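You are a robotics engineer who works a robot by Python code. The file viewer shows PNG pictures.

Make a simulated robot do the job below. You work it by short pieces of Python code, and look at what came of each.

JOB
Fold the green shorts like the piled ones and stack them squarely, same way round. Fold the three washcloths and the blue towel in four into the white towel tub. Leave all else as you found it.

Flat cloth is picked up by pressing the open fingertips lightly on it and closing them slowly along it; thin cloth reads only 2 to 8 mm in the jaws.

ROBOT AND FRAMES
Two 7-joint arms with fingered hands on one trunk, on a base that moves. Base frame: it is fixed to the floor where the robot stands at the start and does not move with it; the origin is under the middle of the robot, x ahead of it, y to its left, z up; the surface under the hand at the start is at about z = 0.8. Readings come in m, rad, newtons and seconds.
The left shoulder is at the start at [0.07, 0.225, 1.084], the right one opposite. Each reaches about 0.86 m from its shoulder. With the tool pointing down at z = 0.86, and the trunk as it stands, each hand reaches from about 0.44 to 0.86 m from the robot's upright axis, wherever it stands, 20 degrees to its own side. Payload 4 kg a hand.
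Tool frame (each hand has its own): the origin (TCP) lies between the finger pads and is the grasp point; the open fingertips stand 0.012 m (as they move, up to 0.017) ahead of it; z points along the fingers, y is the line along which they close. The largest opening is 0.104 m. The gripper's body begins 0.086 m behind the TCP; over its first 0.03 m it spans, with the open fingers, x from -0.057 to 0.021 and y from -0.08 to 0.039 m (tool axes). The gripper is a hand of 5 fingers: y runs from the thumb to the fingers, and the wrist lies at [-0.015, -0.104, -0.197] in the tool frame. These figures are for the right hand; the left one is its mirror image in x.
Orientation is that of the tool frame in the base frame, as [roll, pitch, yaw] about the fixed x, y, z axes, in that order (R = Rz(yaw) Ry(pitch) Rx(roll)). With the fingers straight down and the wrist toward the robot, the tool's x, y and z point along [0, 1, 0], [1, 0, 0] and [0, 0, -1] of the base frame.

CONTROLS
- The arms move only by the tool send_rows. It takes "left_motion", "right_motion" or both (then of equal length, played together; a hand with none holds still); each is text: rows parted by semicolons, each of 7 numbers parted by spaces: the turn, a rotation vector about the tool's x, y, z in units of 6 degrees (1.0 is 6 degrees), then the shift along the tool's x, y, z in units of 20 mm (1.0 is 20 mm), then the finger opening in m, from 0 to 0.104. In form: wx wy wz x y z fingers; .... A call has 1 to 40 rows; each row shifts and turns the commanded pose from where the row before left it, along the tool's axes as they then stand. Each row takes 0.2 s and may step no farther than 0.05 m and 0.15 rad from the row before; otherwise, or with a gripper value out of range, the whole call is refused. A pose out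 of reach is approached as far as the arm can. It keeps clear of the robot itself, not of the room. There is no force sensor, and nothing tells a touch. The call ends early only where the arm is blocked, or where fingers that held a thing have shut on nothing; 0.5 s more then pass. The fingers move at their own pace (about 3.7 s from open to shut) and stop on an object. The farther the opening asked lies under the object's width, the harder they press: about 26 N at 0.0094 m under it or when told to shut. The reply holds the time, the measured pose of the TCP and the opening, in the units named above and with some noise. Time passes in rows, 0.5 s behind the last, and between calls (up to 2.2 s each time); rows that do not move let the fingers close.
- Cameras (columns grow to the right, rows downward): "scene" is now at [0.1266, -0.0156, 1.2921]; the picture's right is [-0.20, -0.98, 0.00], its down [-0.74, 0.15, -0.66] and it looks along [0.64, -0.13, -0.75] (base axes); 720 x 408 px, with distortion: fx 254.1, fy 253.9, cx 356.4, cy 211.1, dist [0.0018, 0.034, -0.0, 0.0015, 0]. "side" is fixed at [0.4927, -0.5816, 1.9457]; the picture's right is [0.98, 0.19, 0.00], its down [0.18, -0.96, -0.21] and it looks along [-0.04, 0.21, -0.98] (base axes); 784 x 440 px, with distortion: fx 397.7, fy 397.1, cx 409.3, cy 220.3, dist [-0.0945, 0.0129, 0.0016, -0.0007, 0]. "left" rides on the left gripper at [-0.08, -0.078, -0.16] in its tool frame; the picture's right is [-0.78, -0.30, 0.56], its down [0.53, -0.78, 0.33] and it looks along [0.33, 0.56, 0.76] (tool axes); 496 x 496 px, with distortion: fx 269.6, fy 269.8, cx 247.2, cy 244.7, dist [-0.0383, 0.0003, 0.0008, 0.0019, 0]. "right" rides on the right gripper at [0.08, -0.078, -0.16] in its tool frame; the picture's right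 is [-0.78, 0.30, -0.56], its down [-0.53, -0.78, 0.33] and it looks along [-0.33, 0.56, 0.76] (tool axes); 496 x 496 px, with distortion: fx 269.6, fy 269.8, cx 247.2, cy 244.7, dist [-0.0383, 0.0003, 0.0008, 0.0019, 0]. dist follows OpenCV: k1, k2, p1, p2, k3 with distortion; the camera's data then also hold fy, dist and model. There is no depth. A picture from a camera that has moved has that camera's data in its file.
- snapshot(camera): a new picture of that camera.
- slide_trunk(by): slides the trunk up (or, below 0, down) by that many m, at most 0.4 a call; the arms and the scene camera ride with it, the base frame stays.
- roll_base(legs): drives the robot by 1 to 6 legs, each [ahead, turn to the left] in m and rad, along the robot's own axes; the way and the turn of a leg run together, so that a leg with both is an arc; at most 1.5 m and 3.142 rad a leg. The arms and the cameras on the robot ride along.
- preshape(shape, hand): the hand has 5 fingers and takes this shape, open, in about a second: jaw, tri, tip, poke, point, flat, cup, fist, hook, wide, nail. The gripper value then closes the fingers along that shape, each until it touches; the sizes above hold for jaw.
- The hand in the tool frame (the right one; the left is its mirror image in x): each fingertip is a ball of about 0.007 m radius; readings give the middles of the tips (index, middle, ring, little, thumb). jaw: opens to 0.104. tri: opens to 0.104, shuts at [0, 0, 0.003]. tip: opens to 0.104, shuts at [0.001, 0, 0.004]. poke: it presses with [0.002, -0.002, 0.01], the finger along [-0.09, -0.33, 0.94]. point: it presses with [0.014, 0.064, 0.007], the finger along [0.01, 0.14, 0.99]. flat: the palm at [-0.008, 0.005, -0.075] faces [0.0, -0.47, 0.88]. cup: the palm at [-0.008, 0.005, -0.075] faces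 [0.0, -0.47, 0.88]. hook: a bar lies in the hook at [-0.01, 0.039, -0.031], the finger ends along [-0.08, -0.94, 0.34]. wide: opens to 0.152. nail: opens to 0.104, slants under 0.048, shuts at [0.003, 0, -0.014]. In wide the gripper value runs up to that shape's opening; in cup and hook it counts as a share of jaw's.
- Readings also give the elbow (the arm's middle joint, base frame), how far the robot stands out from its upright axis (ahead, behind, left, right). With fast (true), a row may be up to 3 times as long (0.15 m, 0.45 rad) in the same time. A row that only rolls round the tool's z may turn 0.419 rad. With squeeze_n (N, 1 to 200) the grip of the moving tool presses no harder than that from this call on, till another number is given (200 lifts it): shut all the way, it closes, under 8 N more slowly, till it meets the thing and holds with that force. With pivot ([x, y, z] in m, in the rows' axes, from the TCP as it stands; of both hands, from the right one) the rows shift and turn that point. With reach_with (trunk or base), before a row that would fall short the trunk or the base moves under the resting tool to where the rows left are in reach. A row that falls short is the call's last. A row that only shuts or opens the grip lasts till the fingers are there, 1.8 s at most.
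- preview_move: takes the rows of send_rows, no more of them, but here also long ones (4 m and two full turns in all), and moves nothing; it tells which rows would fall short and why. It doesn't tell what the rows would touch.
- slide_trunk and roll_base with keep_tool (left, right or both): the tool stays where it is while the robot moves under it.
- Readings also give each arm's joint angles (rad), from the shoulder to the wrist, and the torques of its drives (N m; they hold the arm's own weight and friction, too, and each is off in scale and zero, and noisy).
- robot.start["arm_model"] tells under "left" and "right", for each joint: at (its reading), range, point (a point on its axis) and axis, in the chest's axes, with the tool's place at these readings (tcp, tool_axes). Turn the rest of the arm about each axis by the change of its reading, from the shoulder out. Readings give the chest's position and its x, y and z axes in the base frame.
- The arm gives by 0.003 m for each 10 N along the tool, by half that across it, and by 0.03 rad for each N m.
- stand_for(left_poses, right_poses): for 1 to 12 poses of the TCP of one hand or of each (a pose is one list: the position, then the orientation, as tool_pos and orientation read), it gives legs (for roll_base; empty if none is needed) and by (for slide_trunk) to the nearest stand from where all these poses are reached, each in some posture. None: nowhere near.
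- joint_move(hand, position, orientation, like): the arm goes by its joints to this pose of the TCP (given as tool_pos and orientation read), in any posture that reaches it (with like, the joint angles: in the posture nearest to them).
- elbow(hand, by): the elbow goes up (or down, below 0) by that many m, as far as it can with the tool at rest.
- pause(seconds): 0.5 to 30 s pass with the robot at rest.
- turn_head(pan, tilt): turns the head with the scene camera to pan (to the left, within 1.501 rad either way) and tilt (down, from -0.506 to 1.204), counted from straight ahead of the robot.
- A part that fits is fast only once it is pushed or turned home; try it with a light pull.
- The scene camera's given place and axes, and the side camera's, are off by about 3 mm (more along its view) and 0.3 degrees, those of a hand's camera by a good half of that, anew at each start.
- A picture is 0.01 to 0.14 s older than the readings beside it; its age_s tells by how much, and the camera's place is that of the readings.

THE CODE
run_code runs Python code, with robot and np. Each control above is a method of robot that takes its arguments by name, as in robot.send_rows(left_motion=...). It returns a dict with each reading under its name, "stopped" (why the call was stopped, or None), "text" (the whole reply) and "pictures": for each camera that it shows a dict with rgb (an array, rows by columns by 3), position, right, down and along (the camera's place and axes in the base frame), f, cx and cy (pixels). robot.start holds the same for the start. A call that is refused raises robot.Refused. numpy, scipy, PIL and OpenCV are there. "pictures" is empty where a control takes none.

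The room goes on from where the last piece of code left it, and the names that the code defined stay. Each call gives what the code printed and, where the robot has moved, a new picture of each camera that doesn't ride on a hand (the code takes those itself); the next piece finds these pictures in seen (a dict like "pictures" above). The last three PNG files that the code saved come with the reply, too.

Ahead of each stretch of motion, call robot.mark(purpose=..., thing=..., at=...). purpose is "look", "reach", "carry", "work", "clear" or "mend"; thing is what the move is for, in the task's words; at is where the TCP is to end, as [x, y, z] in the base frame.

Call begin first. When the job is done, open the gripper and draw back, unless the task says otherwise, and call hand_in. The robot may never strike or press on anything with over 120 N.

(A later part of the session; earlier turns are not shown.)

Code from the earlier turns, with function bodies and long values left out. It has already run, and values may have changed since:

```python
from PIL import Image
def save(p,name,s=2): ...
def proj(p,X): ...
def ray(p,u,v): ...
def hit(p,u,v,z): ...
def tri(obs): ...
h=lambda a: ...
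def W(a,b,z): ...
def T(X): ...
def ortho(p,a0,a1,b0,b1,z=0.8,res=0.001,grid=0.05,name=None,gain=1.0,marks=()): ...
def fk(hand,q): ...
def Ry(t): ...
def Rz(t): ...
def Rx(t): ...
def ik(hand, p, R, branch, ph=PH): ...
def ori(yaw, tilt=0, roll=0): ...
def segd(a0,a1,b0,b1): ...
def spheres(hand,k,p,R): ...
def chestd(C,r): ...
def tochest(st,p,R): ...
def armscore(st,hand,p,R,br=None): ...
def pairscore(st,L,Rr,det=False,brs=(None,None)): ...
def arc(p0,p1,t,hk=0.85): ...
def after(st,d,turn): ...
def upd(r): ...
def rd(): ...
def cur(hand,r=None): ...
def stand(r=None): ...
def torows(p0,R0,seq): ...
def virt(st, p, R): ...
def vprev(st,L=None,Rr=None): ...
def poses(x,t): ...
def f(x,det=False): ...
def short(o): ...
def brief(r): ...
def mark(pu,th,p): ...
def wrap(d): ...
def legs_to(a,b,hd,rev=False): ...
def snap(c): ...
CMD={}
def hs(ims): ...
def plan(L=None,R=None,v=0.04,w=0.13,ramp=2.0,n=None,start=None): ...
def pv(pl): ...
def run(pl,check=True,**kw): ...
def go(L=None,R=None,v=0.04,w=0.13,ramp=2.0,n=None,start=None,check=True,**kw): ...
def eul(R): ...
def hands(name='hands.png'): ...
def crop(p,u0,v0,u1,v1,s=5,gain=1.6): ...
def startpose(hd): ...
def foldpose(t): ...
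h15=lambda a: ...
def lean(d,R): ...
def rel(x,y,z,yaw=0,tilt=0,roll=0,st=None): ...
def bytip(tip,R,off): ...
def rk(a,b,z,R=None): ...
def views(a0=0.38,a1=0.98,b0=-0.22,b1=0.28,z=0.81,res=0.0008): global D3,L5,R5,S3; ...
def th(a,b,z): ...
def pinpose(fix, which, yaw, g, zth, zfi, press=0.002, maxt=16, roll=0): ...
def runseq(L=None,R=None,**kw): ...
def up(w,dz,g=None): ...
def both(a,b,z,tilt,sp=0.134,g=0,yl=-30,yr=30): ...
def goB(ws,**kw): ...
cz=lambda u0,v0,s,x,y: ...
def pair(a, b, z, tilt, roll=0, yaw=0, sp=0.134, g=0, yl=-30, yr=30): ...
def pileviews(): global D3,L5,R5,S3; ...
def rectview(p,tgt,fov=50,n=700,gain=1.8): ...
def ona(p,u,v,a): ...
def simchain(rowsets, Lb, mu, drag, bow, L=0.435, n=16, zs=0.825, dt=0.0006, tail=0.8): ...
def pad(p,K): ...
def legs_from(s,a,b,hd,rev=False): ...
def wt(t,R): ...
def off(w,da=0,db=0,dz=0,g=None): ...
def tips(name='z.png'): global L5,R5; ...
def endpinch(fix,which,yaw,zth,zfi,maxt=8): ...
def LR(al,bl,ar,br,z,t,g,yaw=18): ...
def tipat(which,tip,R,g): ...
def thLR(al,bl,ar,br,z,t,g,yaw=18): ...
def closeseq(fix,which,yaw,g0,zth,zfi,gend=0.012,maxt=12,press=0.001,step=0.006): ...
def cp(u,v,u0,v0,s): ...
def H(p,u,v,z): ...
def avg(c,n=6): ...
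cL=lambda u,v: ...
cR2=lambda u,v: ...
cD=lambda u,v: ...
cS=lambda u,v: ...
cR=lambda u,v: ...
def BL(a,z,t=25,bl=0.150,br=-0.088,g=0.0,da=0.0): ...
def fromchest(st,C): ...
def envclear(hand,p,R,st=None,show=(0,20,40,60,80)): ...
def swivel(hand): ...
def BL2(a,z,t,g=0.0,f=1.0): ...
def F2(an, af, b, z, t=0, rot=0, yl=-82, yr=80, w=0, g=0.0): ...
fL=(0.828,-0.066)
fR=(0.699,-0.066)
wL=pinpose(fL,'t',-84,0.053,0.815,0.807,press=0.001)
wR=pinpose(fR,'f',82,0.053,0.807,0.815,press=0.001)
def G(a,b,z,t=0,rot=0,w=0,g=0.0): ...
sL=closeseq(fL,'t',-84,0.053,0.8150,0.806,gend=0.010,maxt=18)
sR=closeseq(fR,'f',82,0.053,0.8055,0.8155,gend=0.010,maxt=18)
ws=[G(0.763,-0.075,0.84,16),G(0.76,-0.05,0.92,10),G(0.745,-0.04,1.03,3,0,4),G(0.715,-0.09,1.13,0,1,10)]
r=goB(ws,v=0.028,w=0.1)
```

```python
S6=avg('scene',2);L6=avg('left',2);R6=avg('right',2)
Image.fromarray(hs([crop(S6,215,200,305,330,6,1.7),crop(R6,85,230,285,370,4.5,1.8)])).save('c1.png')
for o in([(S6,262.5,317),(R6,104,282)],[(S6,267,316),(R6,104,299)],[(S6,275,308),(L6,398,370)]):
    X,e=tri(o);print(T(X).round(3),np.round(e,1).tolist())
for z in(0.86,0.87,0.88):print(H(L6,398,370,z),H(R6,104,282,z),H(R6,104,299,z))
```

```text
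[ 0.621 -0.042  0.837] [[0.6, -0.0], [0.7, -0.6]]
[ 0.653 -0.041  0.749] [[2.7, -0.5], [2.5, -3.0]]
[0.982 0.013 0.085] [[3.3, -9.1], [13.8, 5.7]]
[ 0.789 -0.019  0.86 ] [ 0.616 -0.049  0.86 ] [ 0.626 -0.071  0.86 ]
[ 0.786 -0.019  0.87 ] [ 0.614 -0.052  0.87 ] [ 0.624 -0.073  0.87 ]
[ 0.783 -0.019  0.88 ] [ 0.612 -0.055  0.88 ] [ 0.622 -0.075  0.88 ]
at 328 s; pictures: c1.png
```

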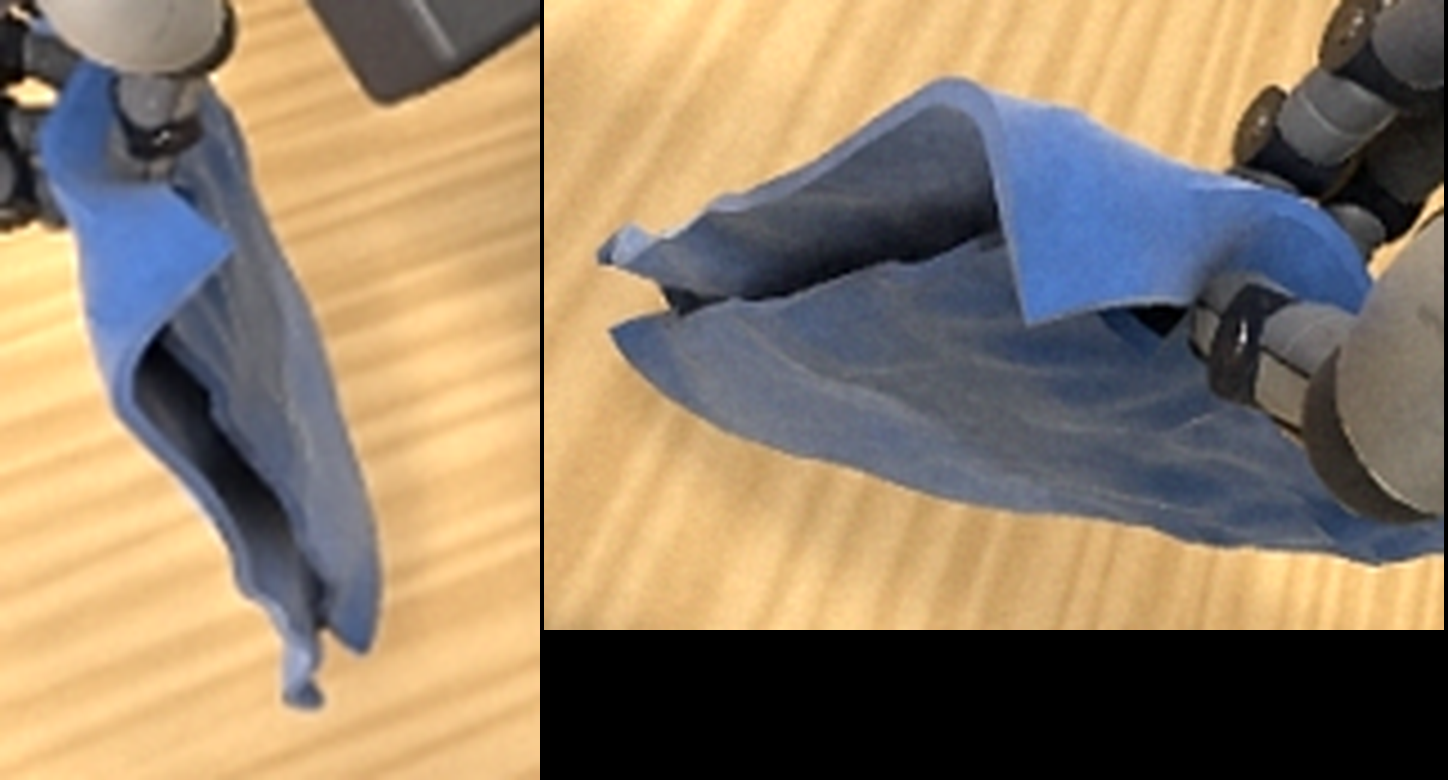

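```python
ws=[G(0.685,-0.17,1.185,0,2,14),G(0.652,-0.36,1.18,0,4,14),G(0.650,-0.395,1.10,0,4,8),G(0.652,-0.44,1.03,0,4,3),G(0.656,-0.495,0.945,0,4,0)]
fin=[G(0.652,-0.44,0.925,-10,4),G(0.649,-0.39,0.89,-22,4),G(0.648,-0.37,0.858,-28,4)]
print(pv(plan([w[0] for w in ws+fin],[w[1] for w in ws+fin])))
for l,q in ws+fin: print(round(float(pairscore(stand(),l[:2],q[:2])),3),envclear('right',q[0],q[1],show=(60,90)),envclear('left',l[0],l[1],show=(60,90)))
```

```text
(21, ['every row is in reach'])
0.019 ([(60, 0.26, 0.332), (90, 0.355, 0.422)], 'cam', 0.414, 0.488) ([(60, 0.361, 0.331), (90, 0.361, 0.422)], 'cam', 0.439, 0.489)
0.019 ([(60, 0.291, 0.328), (90, 0.35, 0.417)], 'cam', 0.41, 0.483) ([(60, 0.335, 0.335), (90, 0.355, 0.417)], 'cam', 0.411, 0.484)
0.026 ([(60, 0.265, 0.283), (90, 0.274, 0.339)], 'cam', 0.342, 0.416) ([(60, 0.28, 0.292), (90, 0.28, 0.339)], 'cam', 0.348, 0.416)
0.032 ([(60, 0.209, 0.255), (90, 0.209, 0.27)], 'cam', 0.281, 0.355) ([(60, 0.212, 0.265), (90, 0.212, 0.27)], 'cam', 0.302, 0.355)
0.037 ([(60, 0.131, 0.185), (90, 0.131, 0.185)], 'cam', 0.2, 0.275) ([(60, 0.132, 0.185), (90, 0.132, 0.185)], 'cam', 0.232, 0.275)
0.037 ([(60, 0.115, 0.167), (90, 0.115, 0.167)], 'cam', 0.189, 0.264) ([(60, 0.11, 0.16), (90, 0.11, 0.16)], 'cam', 0.186, 0.241)
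0.037 ([(60, 0.085, 0.131), (90, 0.085, 0.131)], 'cam', 0.158, 0.233) ([(60, 0.073, 0.116), (90, 0.073, 0.116)], 'cam', 0.108, 0.182)
0.037 ([(60, 0.061, 0.097), (90, 0.061, 0.097)], 'cam', 0.126, 0.2) ([(60, 0.026, 0.078), (90, 0.026, 0.078)], 'cam', 0.064, 0.137)
at 328 s; pictures: scene, side
```

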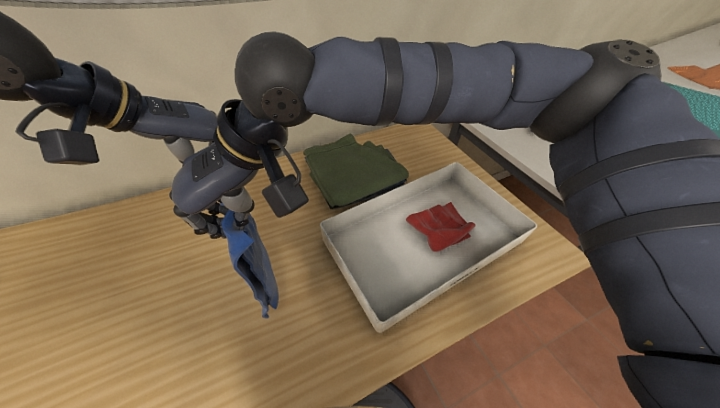

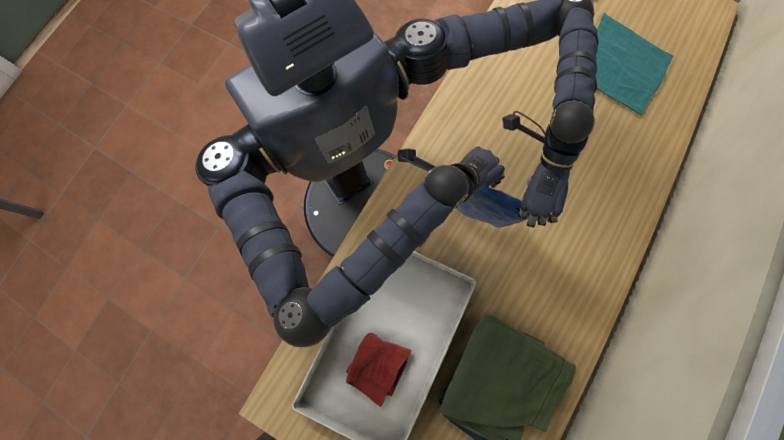

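```python
mark('carry','blue towel',(0.72,-0.49,0.945))
r=goB(ws,v=0.028,w=0.1,ramp=3);print(r['left_fingertips'],r['right_fingertips'])
views(0.45,0.85,-0.75,-0.2,0.808,0.0008)
```

```text
t 333.6 stopped None stand [0.267, -0.105, -25.423, 1.224]
  left [0.7226, -0.4909, 0.9444] y [0.17, -0.99, -0.0] z [0.0, 0.0, -1.0] g 0.0052 el [0.72, -0.08, 1.18]
     q [1.438, 0.042, -1.637, 1.229, 1.271, -0.838, 0.326] tq [18.27, -0.6, 7.16, 2.09, -0.71, 0.84, 0.09]
  right [0.5899, -0.4998, 0.9452] y [0.07, 1.0, -0.0] z [-0.0, -0.0, -1.0] g 0.0074 el [0.29, -0.66, 1.16]
     q [1.25, 0.983, -1.379, 1.672, 2.018, -1.342, -1.36] tq [21.89, 3.72, 5.37, 1.41, 0.56, 0.29, -0.03]
   err left [0.7, -0.5, -0.6] mm 0.22 deg
   err right [-0.2, -0.2, 0.2] mm 0.12 deg
[[-0.0072, 0.0111, 0.0039], [0.0113, 0.0097, 0.0043], [0.028, 0.0049, -0.0009], [0.0422, 0.0064, -0.0118], [0.0001, -0.0056, 0.0009]] [[0.0067, 0.012, 0.004], [-0.0112, 0.0095, 0.0031], [-0.0282, 0.0057, 0.0015], [-0.0415, 0.0085, -0.012], [0.0021, -0.0062, 0.0007]]
at 334 s; pictures: scene, side, hands.png, o1.png
```

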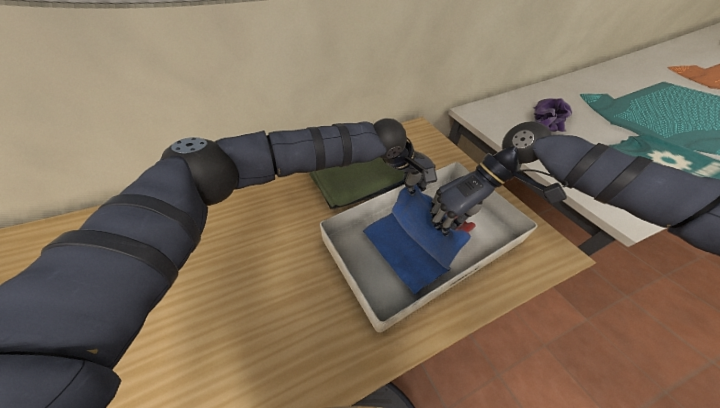

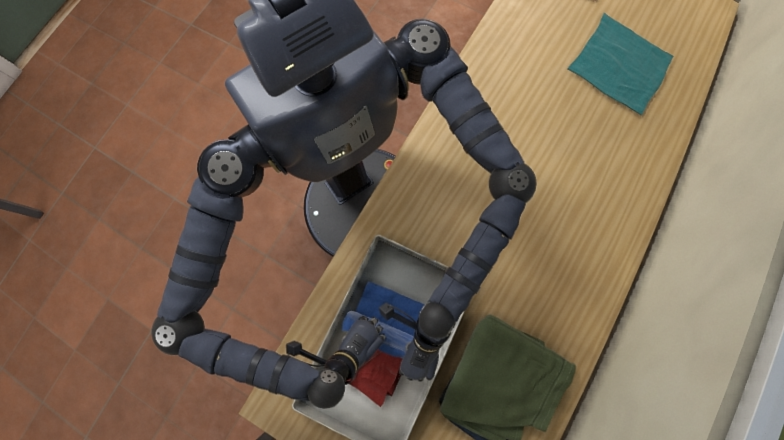

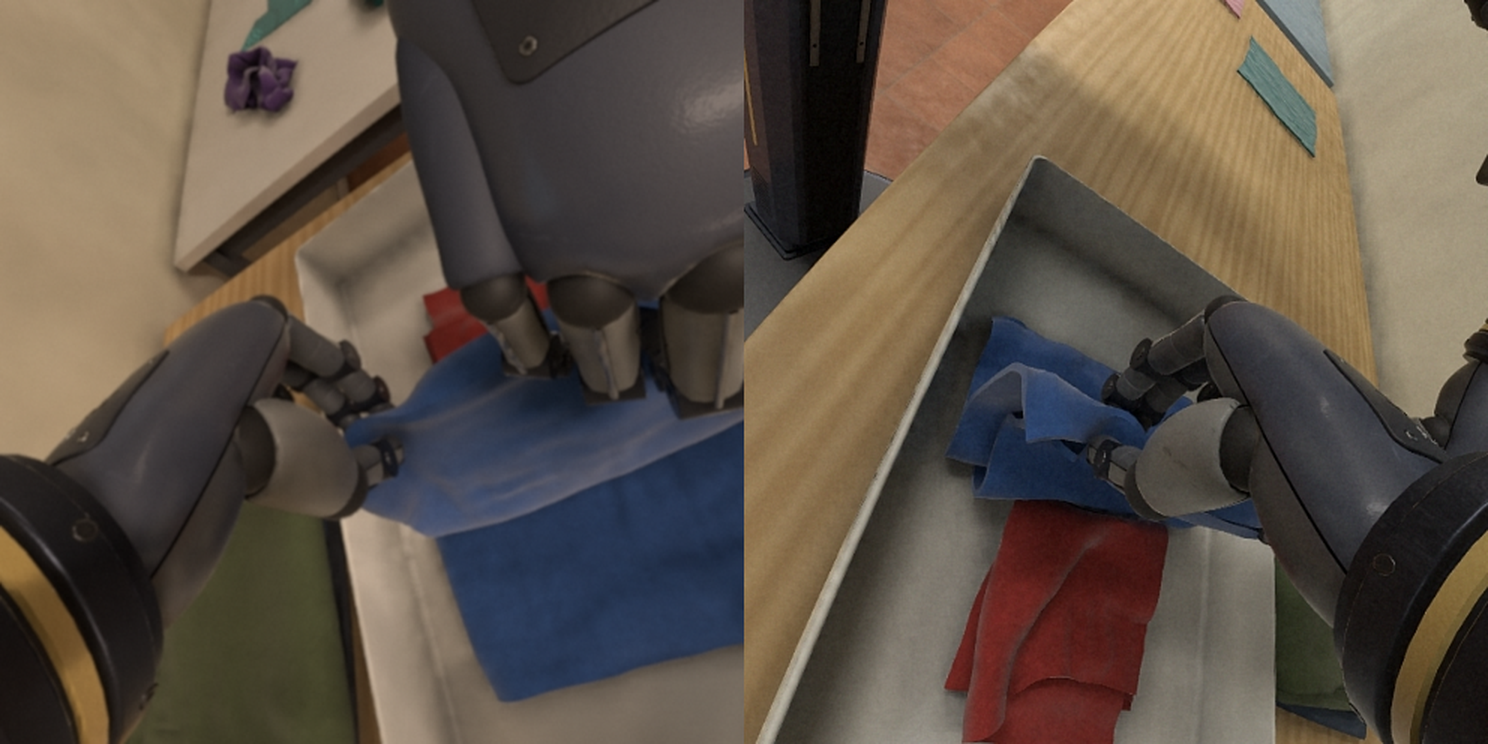

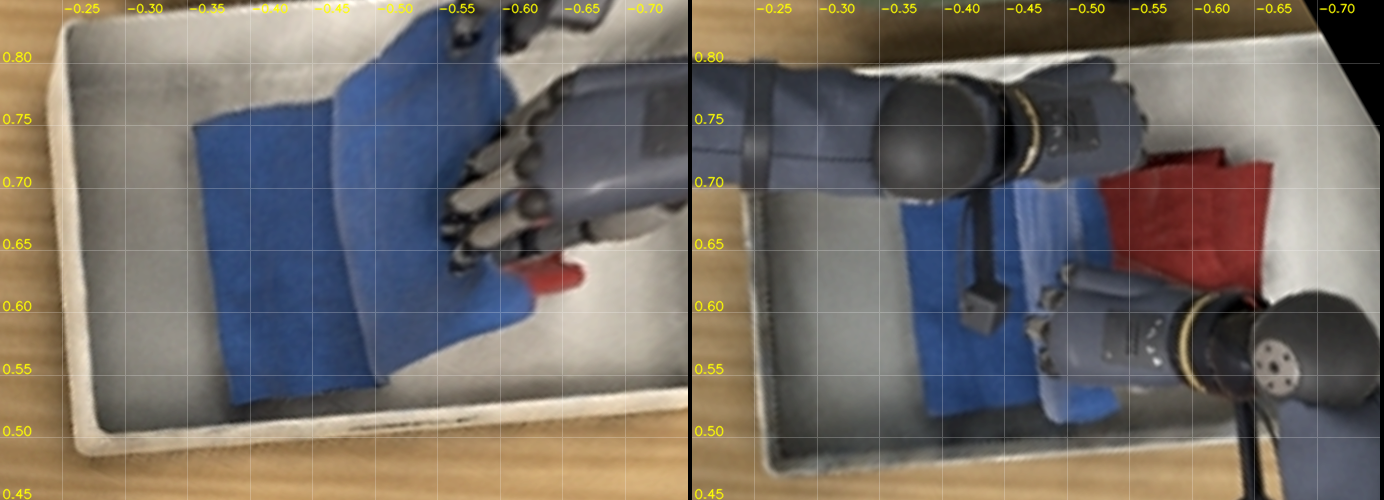

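```python
def G2(a,b,z,tl,tr,rot,g=0.0): return [G(a,b,z,tl,rot,0,g)[0],G(a,b,z,tr,rot,0,g)[1]]
for tl in(28,32,36):
    l,q=G2(0.652,-0.411,0.85,-tl,-44,8);print(tl,envclear('left',l[0],l[1],show=(60,90)),envclear('right',q[0],q[1],show=(60,90)),pairscore(stand(),l[:2],q[:2]))
fin=[G2(0.655,-0.455,0.925,-14,-18,5),G2(0.653,-0.42,0.888,-28,-36,7),G2(0.652,-0.411,0.85,-33,-44,8)]
print(pv(plan([w[0] for w in fin],[w[1] for w in fin])))
```

```text
28 ([(60, 0.033, 0.07), (90, 0.033, 0.07)], 'cam', 0.057, 0.129) ([(60, 0.048, 0.078), (90, 0.048, 0.078)], 'cam', 0.106, 0.181) 0.019920494469945815
32 ([(60, 0.022, 0.066), (90, 0.022, 0.066)], 'cam', 0.046, 0.119) ([(60, 0.048, 0.078), (90, 0.048, 0.078)], 'cam', 0.106, 0.181) 0.023260804517415606
36 ([(60, 0.011, 0.061), (90, 0.011, 0.061)], 'cam', 0.035, 0.109) ([(60, 0.048, 0.078), (90, 0.048, 0.078)], 'cam', 0.106, 0.181) 0.027207200699339074
(8, ['every row is in reach'])
at 334 s; pictures: scene, side
```

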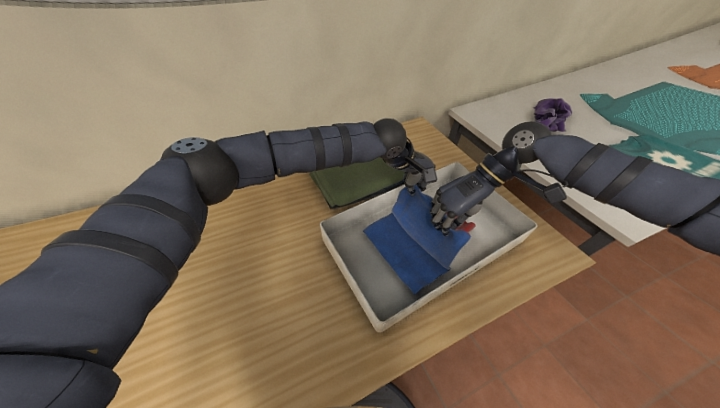

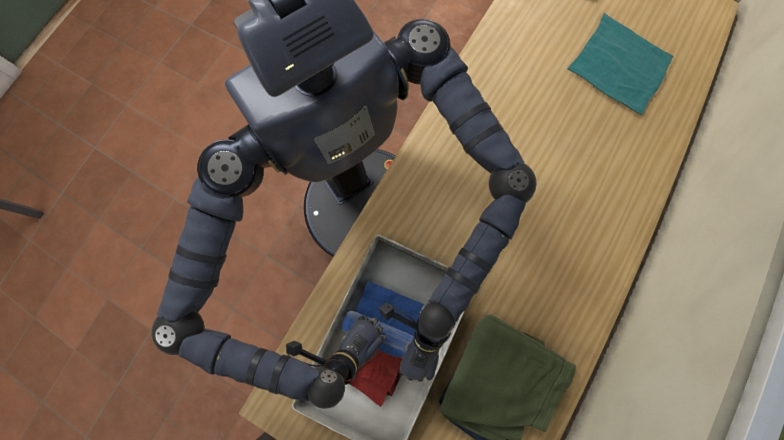

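```python
fin[-1]=G2(0.652,-0.411,0.85,-32,-43,8)
mark('work','blue towel',(0.717,-0.402,0.85))
r=goB(fin,v=0.02,w=0.1)
views(0.45,0.85,-0.75,-0.2,0.82,0.0008)
```

```text
t 336.3 stopped None stand [0.267, -0.104, -25.431, 1.224]
  left [0.7179, -0.4017, 0.8498] y [0.22, -0.82, 0.53] z [0.08, -0.52, -0.85] g 0.0052 el [0.68, 0.1, 1.01]
     q [0.775, 0.473, -1.346, 1.639, 0.201, -0.325, 0.77] tq [12.39, 0.69, 6.51, 4.23, -0.37, 0.86, 0.14]
  right [0.5865, -0.4201, 0.85] y [0.04, 0.74, -0.68] z [0.1, -0.68, -0.73] g 0.007 el [0.4, -0.61, 1.14]
     q [1.269, 0.607, -1.749, 1.998, 1.052, -1.396, -0.567] tq [20.81, 2.27, 4.68, 1.97, 0.15, 0.32, -0.14]
   err left [0.5, 0.1, -0.2] mm 0.42 deg
   err right [-0.1, 0.1, 0.0] mm 0.16 deg
at 336 s; pictures: scene, side, hands.png, o1.png
```

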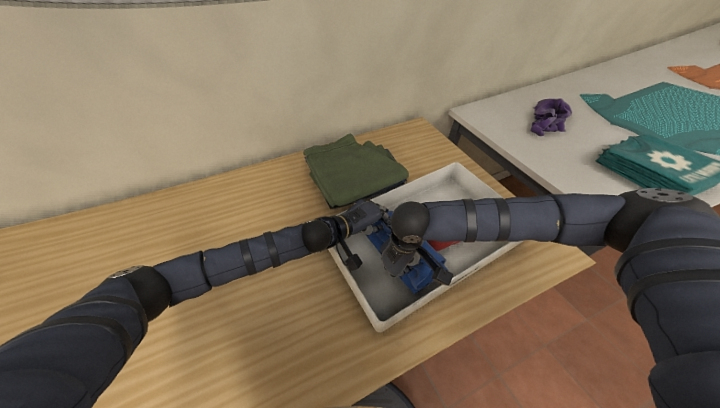

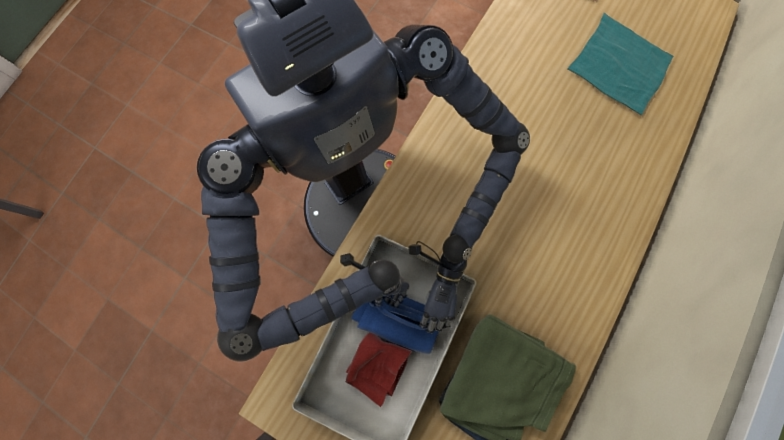

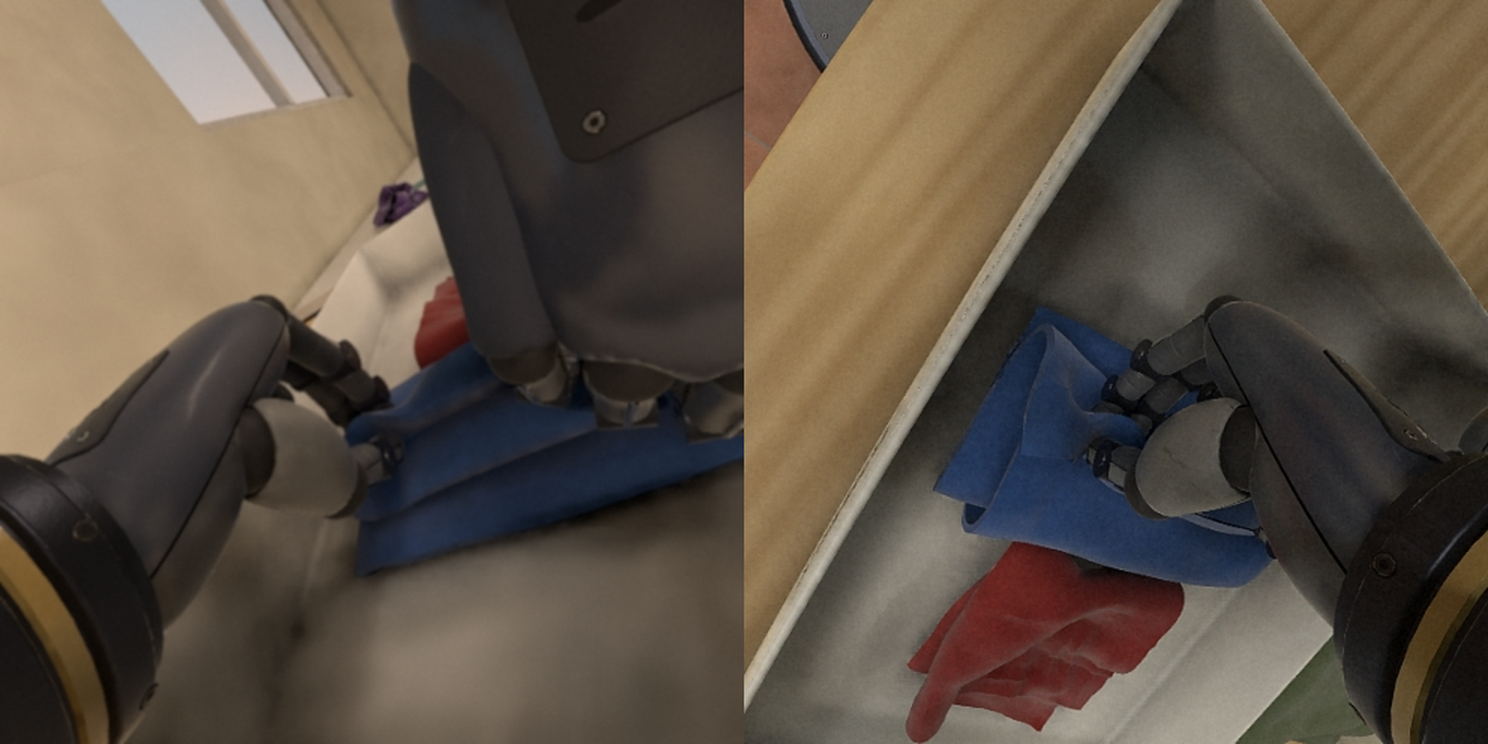

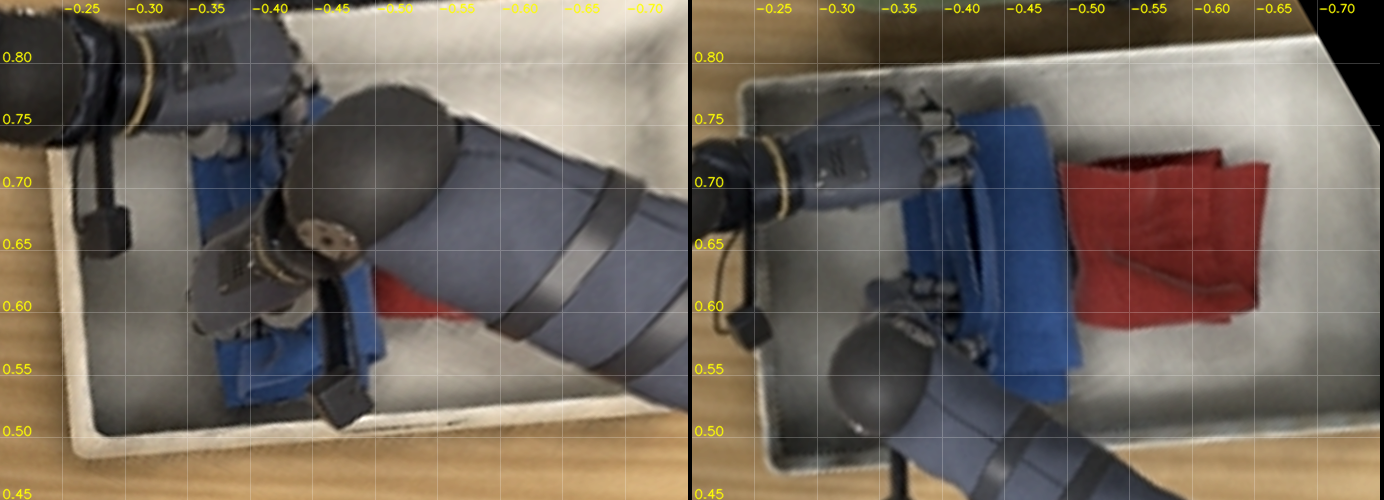

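```python
l0,r0=CMD['left'],CMD['right']
mark('clear','blue towel',(0.717,-0.39,0.86))
r=runseq(L=[off(l0,0,0.0,0.001,0.018),off(l0,0,0.002,0.003,0.032),off(l0,-0.001,0.006,0.005,0.04)],
         R=[off(r0,0,0.0,0.0,0.018),off(r0,0,0.002,0.001,0.032),off(r0,-0.001,0.006,0.002,0.04)])
views(0.45,0.85,-0.6,-0.25,0.83,0.0006)
```

```text
t 338.0 stopped None stand [0.267, -0.104, -25.431, 1.224]
  left [0.7169, -0.3962, 0.8541] y [0.22, -0.82, 0.53] z [0.08, -0.52, -0.85] g 0.0376 el [0.68, 0.1, 1.01]
     q [0.775, 0.492, -1.342, 1.667, 0.206, -0.337, 0.77] tq [12.91, -0.1, 6.76, 4.65, -0.55, 0.89, 0.09]
  right [0.5856, -0.4151, 0.8531] y [0.04, 0.73, -0.68] z [0.1, -0.68, -0.73] g 0.0432 el [0.4, -0.61, 1.14]
     q [1.269, 0.599, -1.745, 2.009, 1.052, -1.408, -0.552] tq [18.27, 1.41, 4.02, 2.69, 0.23, 0.68, -0.07]
   err left [0.5, -0.3, -0.9] mm 0.34 deg
   err right [0.0, -0.9, 1.1] mm 0.34 deg
at 338 s; pictures: scene, side, hands.png, o1.png
```

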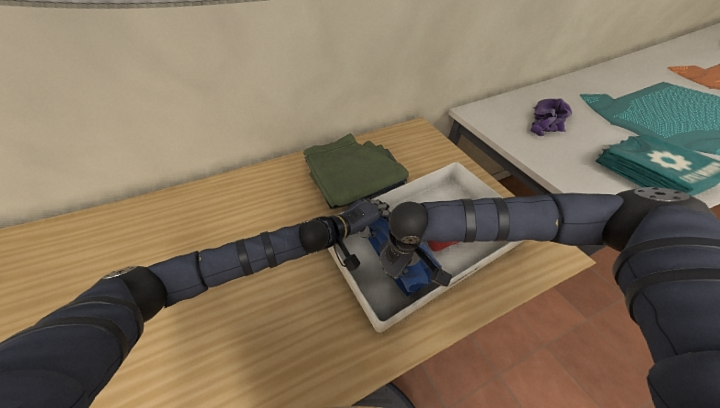

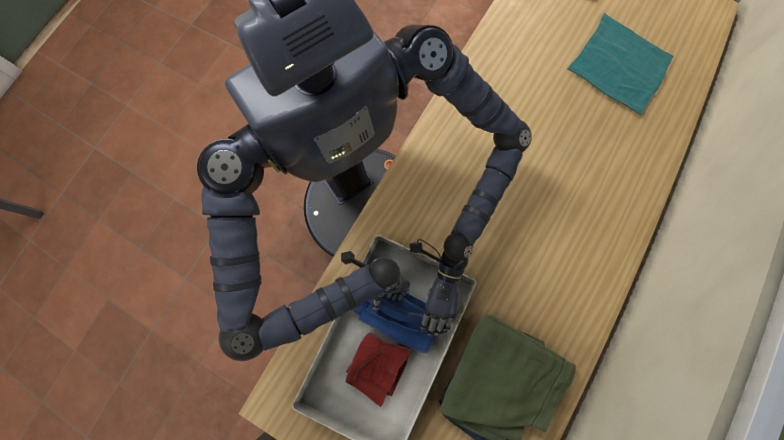

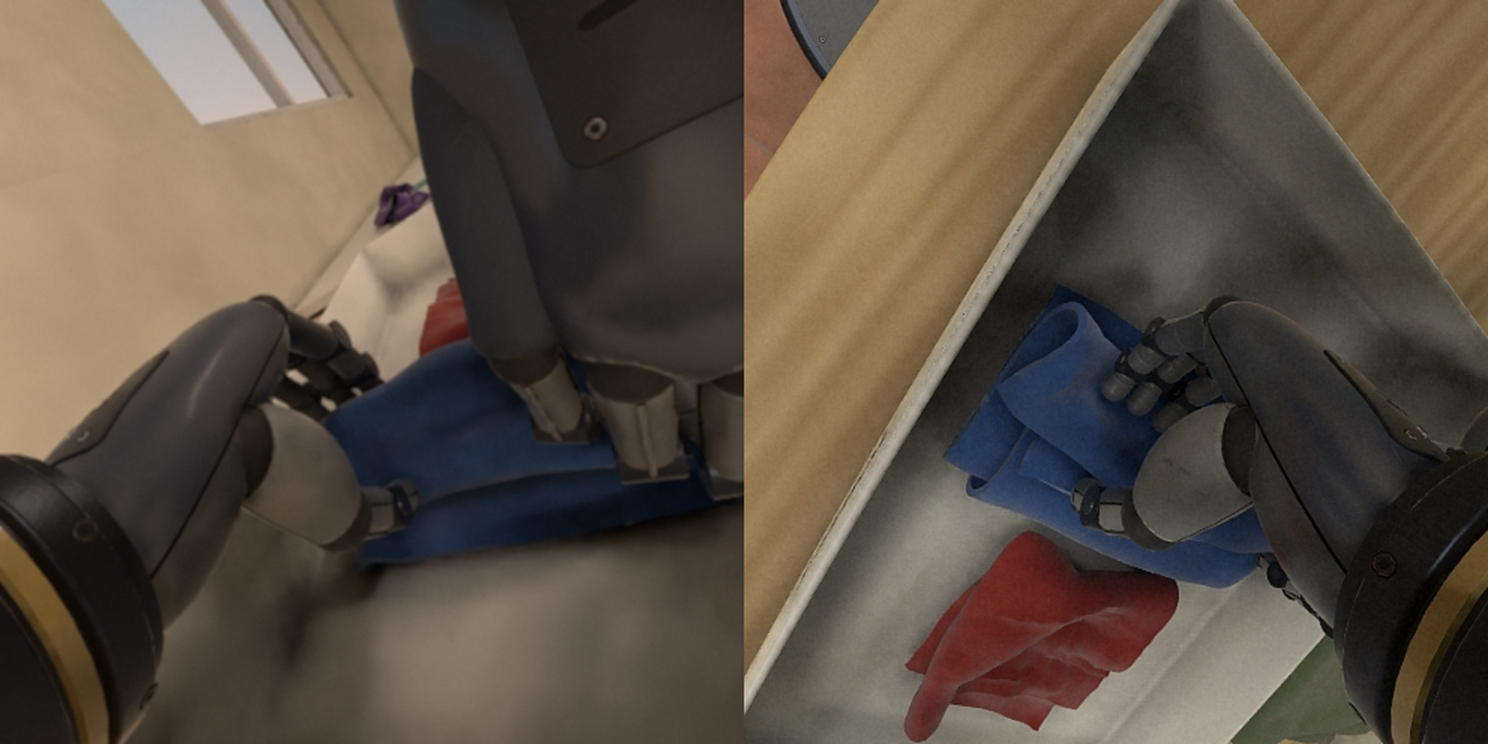

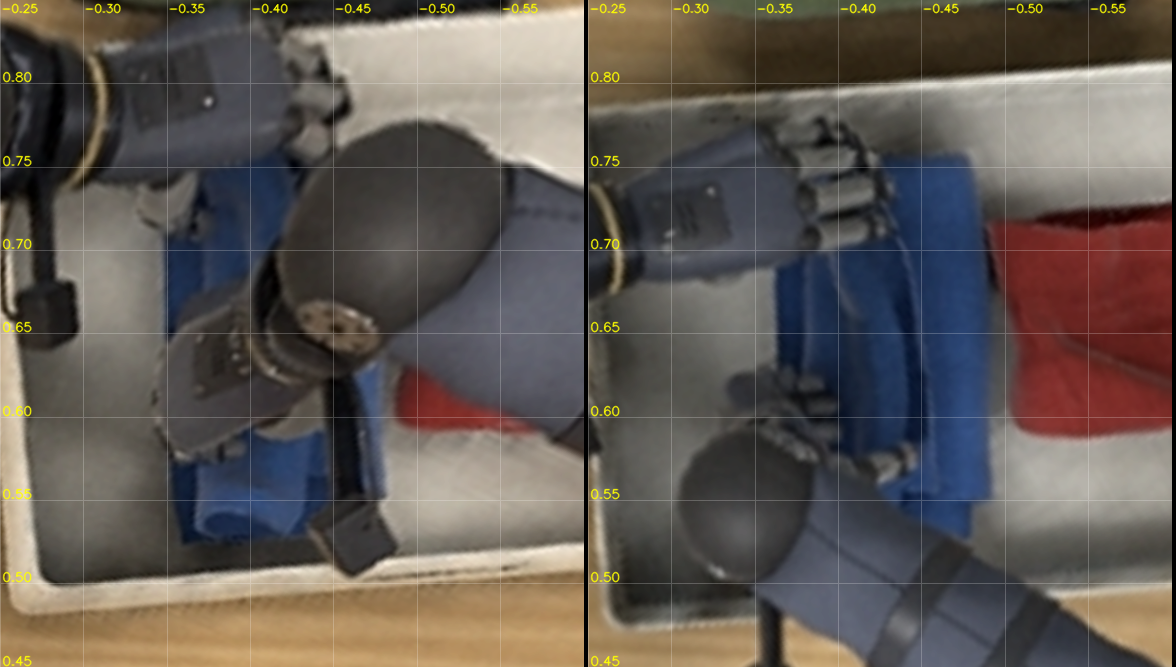

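```python
R6=avg('right',3);D6=avg('side',3);S6=avg('scene',3);L6=avg('left',3)
Image.fromarray(hs([crop(R6,120,175,360,400,3.6,2.4),crop(D6,345,275,455,360,7.5,1.9)])).save('c1.png')
Image.fromarray(hs([crop(L6,190,210,496,400,3,2.4),crop(S6,355,200,465,305,6,2.0)])).save('c2.png')
```

```text
at 338 s; pictures: c1.png, c2.png
```

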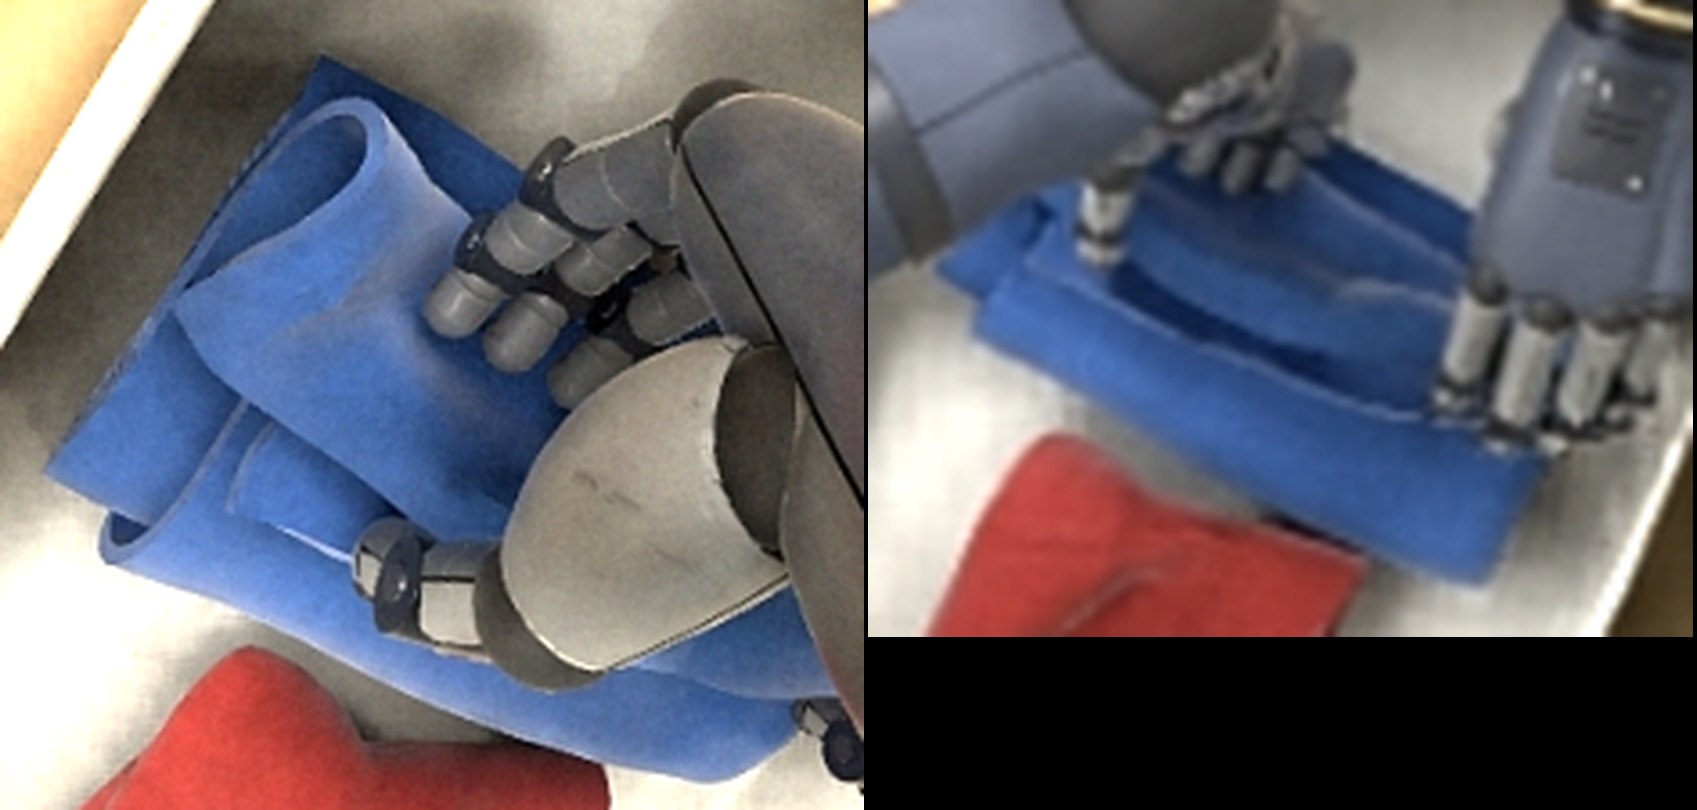

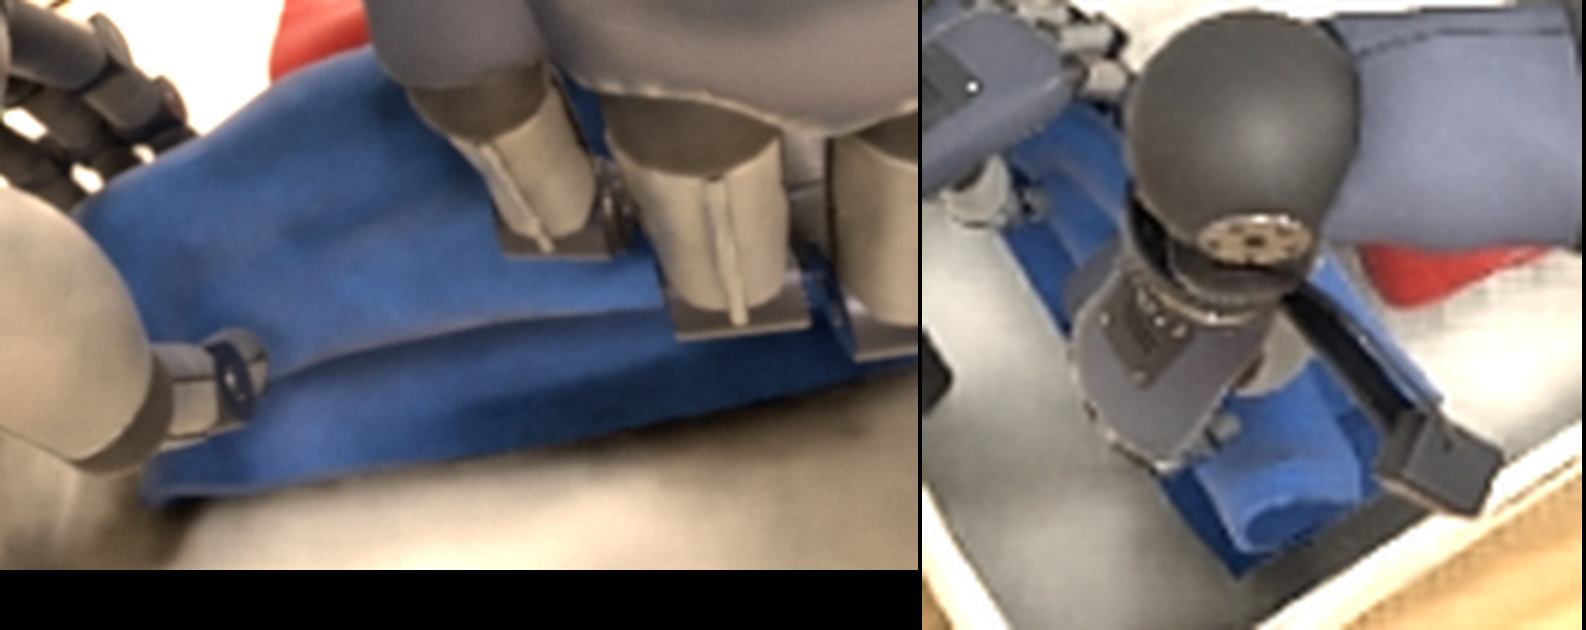

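```python
cR=lambda u,v:(R6,*cp(u,v,120,175,3.6)); cD=lambda u,v:(D6,*cp(u-867,v,345,275,7.5)); cS=lambda u,v:(S6,*cp(u-921,v,355,200,6))
for nm,o in [('outer flap corner',[cR(232,513),cD(1028,268)]),('outer crease near',[cR(103,550),cD(975,325)]),('inner crease near',[cR(48,470),cD(938,268)]),('crease far',[cR(720,780),cD(1480,583)]),('inner flap corner',[cR(178,305),cS(1358,495)]),('roll near',[cR(355,100),cS(1240,540)]),('bottom corner',[cR(322,57),cS(1240,578)])]:
    X,e=tri(o);print(nm,T(X).round(3),np.round(e,1).tolist())
for z in(0.83,0.84,0.85,0.86):print(z,[H(*cD(u,v),z).tolist() for u,v in[(1110,290),(1250,360),(1400,412)]])
```

```text
outer flap corner [ 0.563 -0.457  0.845] [[-5.1, 1.9], [1.3, -0.5]]
outer crease near [ 0.554 -0.487  0.825] [[-2.8, 0.7], [0.8, -0.1]]
inner crease near [ 0.532 -0.476  0.826] [[-4.3, 0.7], [1.1, -0.1]]
crease far [ 0.759 -0.474  0.827] [[-2.1, 1.7], [0.8, -0.8]]
inner flap corner [ 0.539 -0.435  0.805] [[-2.1, -1.7], [-0.4, -0.8]]
roll near [ 0.539 -0.374  0.819] [[-1.4, -1.2], [-0.2, -0.5]]
bottom corner [ 0.532 -0.372  0.8  ] [[-2.5, -1.8], [-0.5, -0.9]]
0.83 [[0.589, -0.453, 0.83], [0.646, -0.449, 0.83], [0.703, -0.438, 0.83]]
0.84 [[0.59, -0.452, 0.84], [0.646, -0.448, 0.84], [0.702, -0.438, 0.84]]
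0.85 [[0.59, -0.451, 0.85], [0.646, -0.448, 0.85], [0.702, -0.437, 0.85]]
0.86 [[0.591, -0.451, 0.86], [0.646, -0.447, 0.86], [0.701, -0.437, 0.86]]
at 338 s; pictures: none, as the robot has not moved
```

```python
def RK(db,z,g,tl=-30,tr=22):
    return [tipat('f',(0.705-0.12*db,-0.452+db,z),ori(-80,tl),g),tipat('t',(0.592-0.12*db,-0.467+db,z),ori(88,tr),g)]
ws1=[RK(0.012,0.868,0.06,0,-10),RK(0.0,0.855,0.075,-22,14),RK(0,0.838,0.08)]
ws2=[RK(0.03,0.835,0.08),RK(0.07,0.833,0.07),RK(0.10,0.832,0.05,-34,25),RK(0.13,0.833,0.035,-36,26)]
for l,q in ws1+ws2: print(round(float(pairscore(stand(),l[:2],q[:2])),3),envclear('right',q[0],q[1],show=(40,80)),envclear('left',l[0],l[1],show=(60,)))
print(pv(plan([w[0] for w in ws1+ws2],[w[1] for w in ws1+ws2])))
```

```text
0.016 ([(40, 0.074, 0.107), (80, 0.074, 0.107)], 'cam', 0.131, 0.206) ([(60, 0.084, 0.112)], 'cam', 0.148, 0.202)
0.022 ([(40, 0.068, 0.101), (80, 0.068, 0.101)], 'cam', 0.1, 0.175) ([(60, 0.084, 0.116)], 'cam', 0.182, 0.223)
0.024 ([(40, 0.057, 0.085), (80, 0.057, 0.085)], 'cam', 0.073, 0.148) ([(60, 0.074, 0.103)], 'cam', 0.175, 0.213)
0.025 ([(40, 0.054, 0.082), (80, 0.054, 0.082)], 'cam', 0.07, 0.145) ([(60, 0.073, 0.1)], 'cam', 0.171, 0.21)
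0.026 ([(40, 0.05, 0.078), (80, 0.05, 0.078)], 'cam', 0.066, 0.141) ([(60, 0.072, 0.095)], 'cam', 0.167, 0.205)
0.028 ([(40, 0.044, 0.072), (80, 0.044, 0.072)], 'cam', 0.056, 0.13) ([(60, 0.067, 0.089)], 'cam', 0.16, 0.199)
0.03 ([(40, 0.041, 0.069), (80, 0.041, 0.069)], 'cam', 0.052, 0.126) ([(60, 0.064, 0.085)], 'cam', 0.148, 0.196)
(14, ['every row is in reach'])
at 338 s; pictures: scene, side
```

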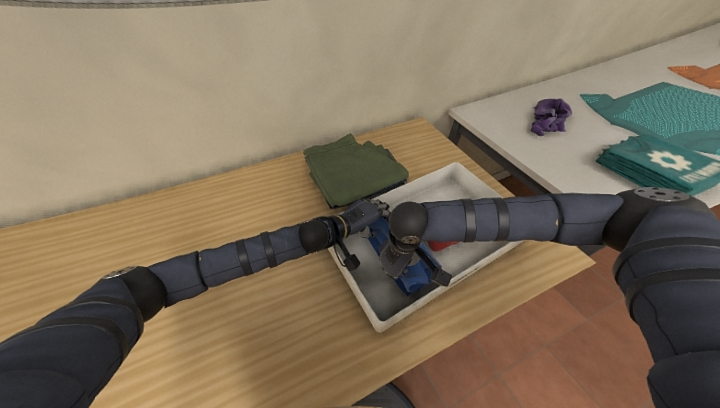

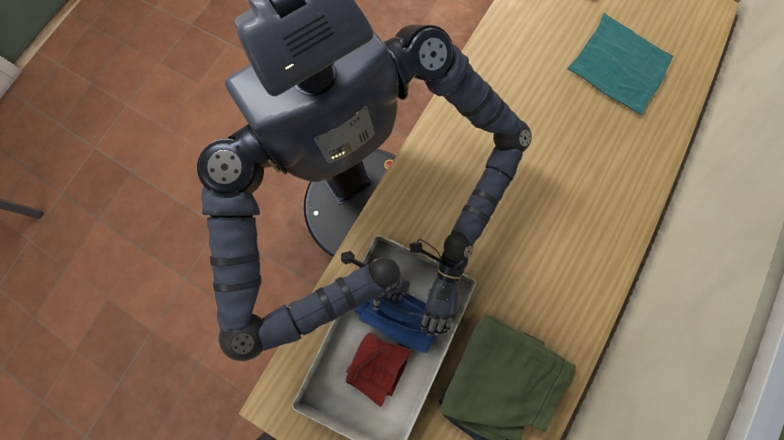

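```python
mark('work','blue towel',tuple(ws1[-1][0][0]))
r=goB(ws1,v=0.02,w=0.13)
R6=avg('right',2);L6=avg('left',2);D6=avg('side',2)
Image.fromarray(hs([crop(L6,170,170,496,496,2,2.2),crop(R6,60,170,386,496,2,2.2),crop(D6,345,275,455,370,5,1.7)])).save('c1.png')
```

```text
t 341.2 stopped None stand [0.267, -0.104, -25.423, 1.224]
  left [0.698, -0.414, 0.865] y [0.15, -0.85, -0.5] z [-0.09, 0.49, -0.87] g 0.081 el [0.69, -0.12, 1.15]
     q [1.339, -0.101, -1.663, 0.986, 1.396, -1.267, 0.169] tq [17.07, -1.53, 6.2, 2.08, -0.5, 0.35, 0.07]
  right [0.5934, -0.4239, 0.8592] y [0.04, 0.93, 0.37] z [0.01, 0.37, -0.93] g 0.0786 el [0.31, -0.63, 1.09]
     q [0.951, 0.846, -1.332, 1.475, 2.267, -1.244, -1.695] tq [21.96, 4.41, 5.13, 2.26, 0.71, 0.1, -0.13]
   err left [-0.2, -0.1, 0.0] mm 0.35 deg
   err right [-0.1, 0.2, 0.6] mm 0.22 deg
at 341 s; pictures: scene, side, c1.png
```

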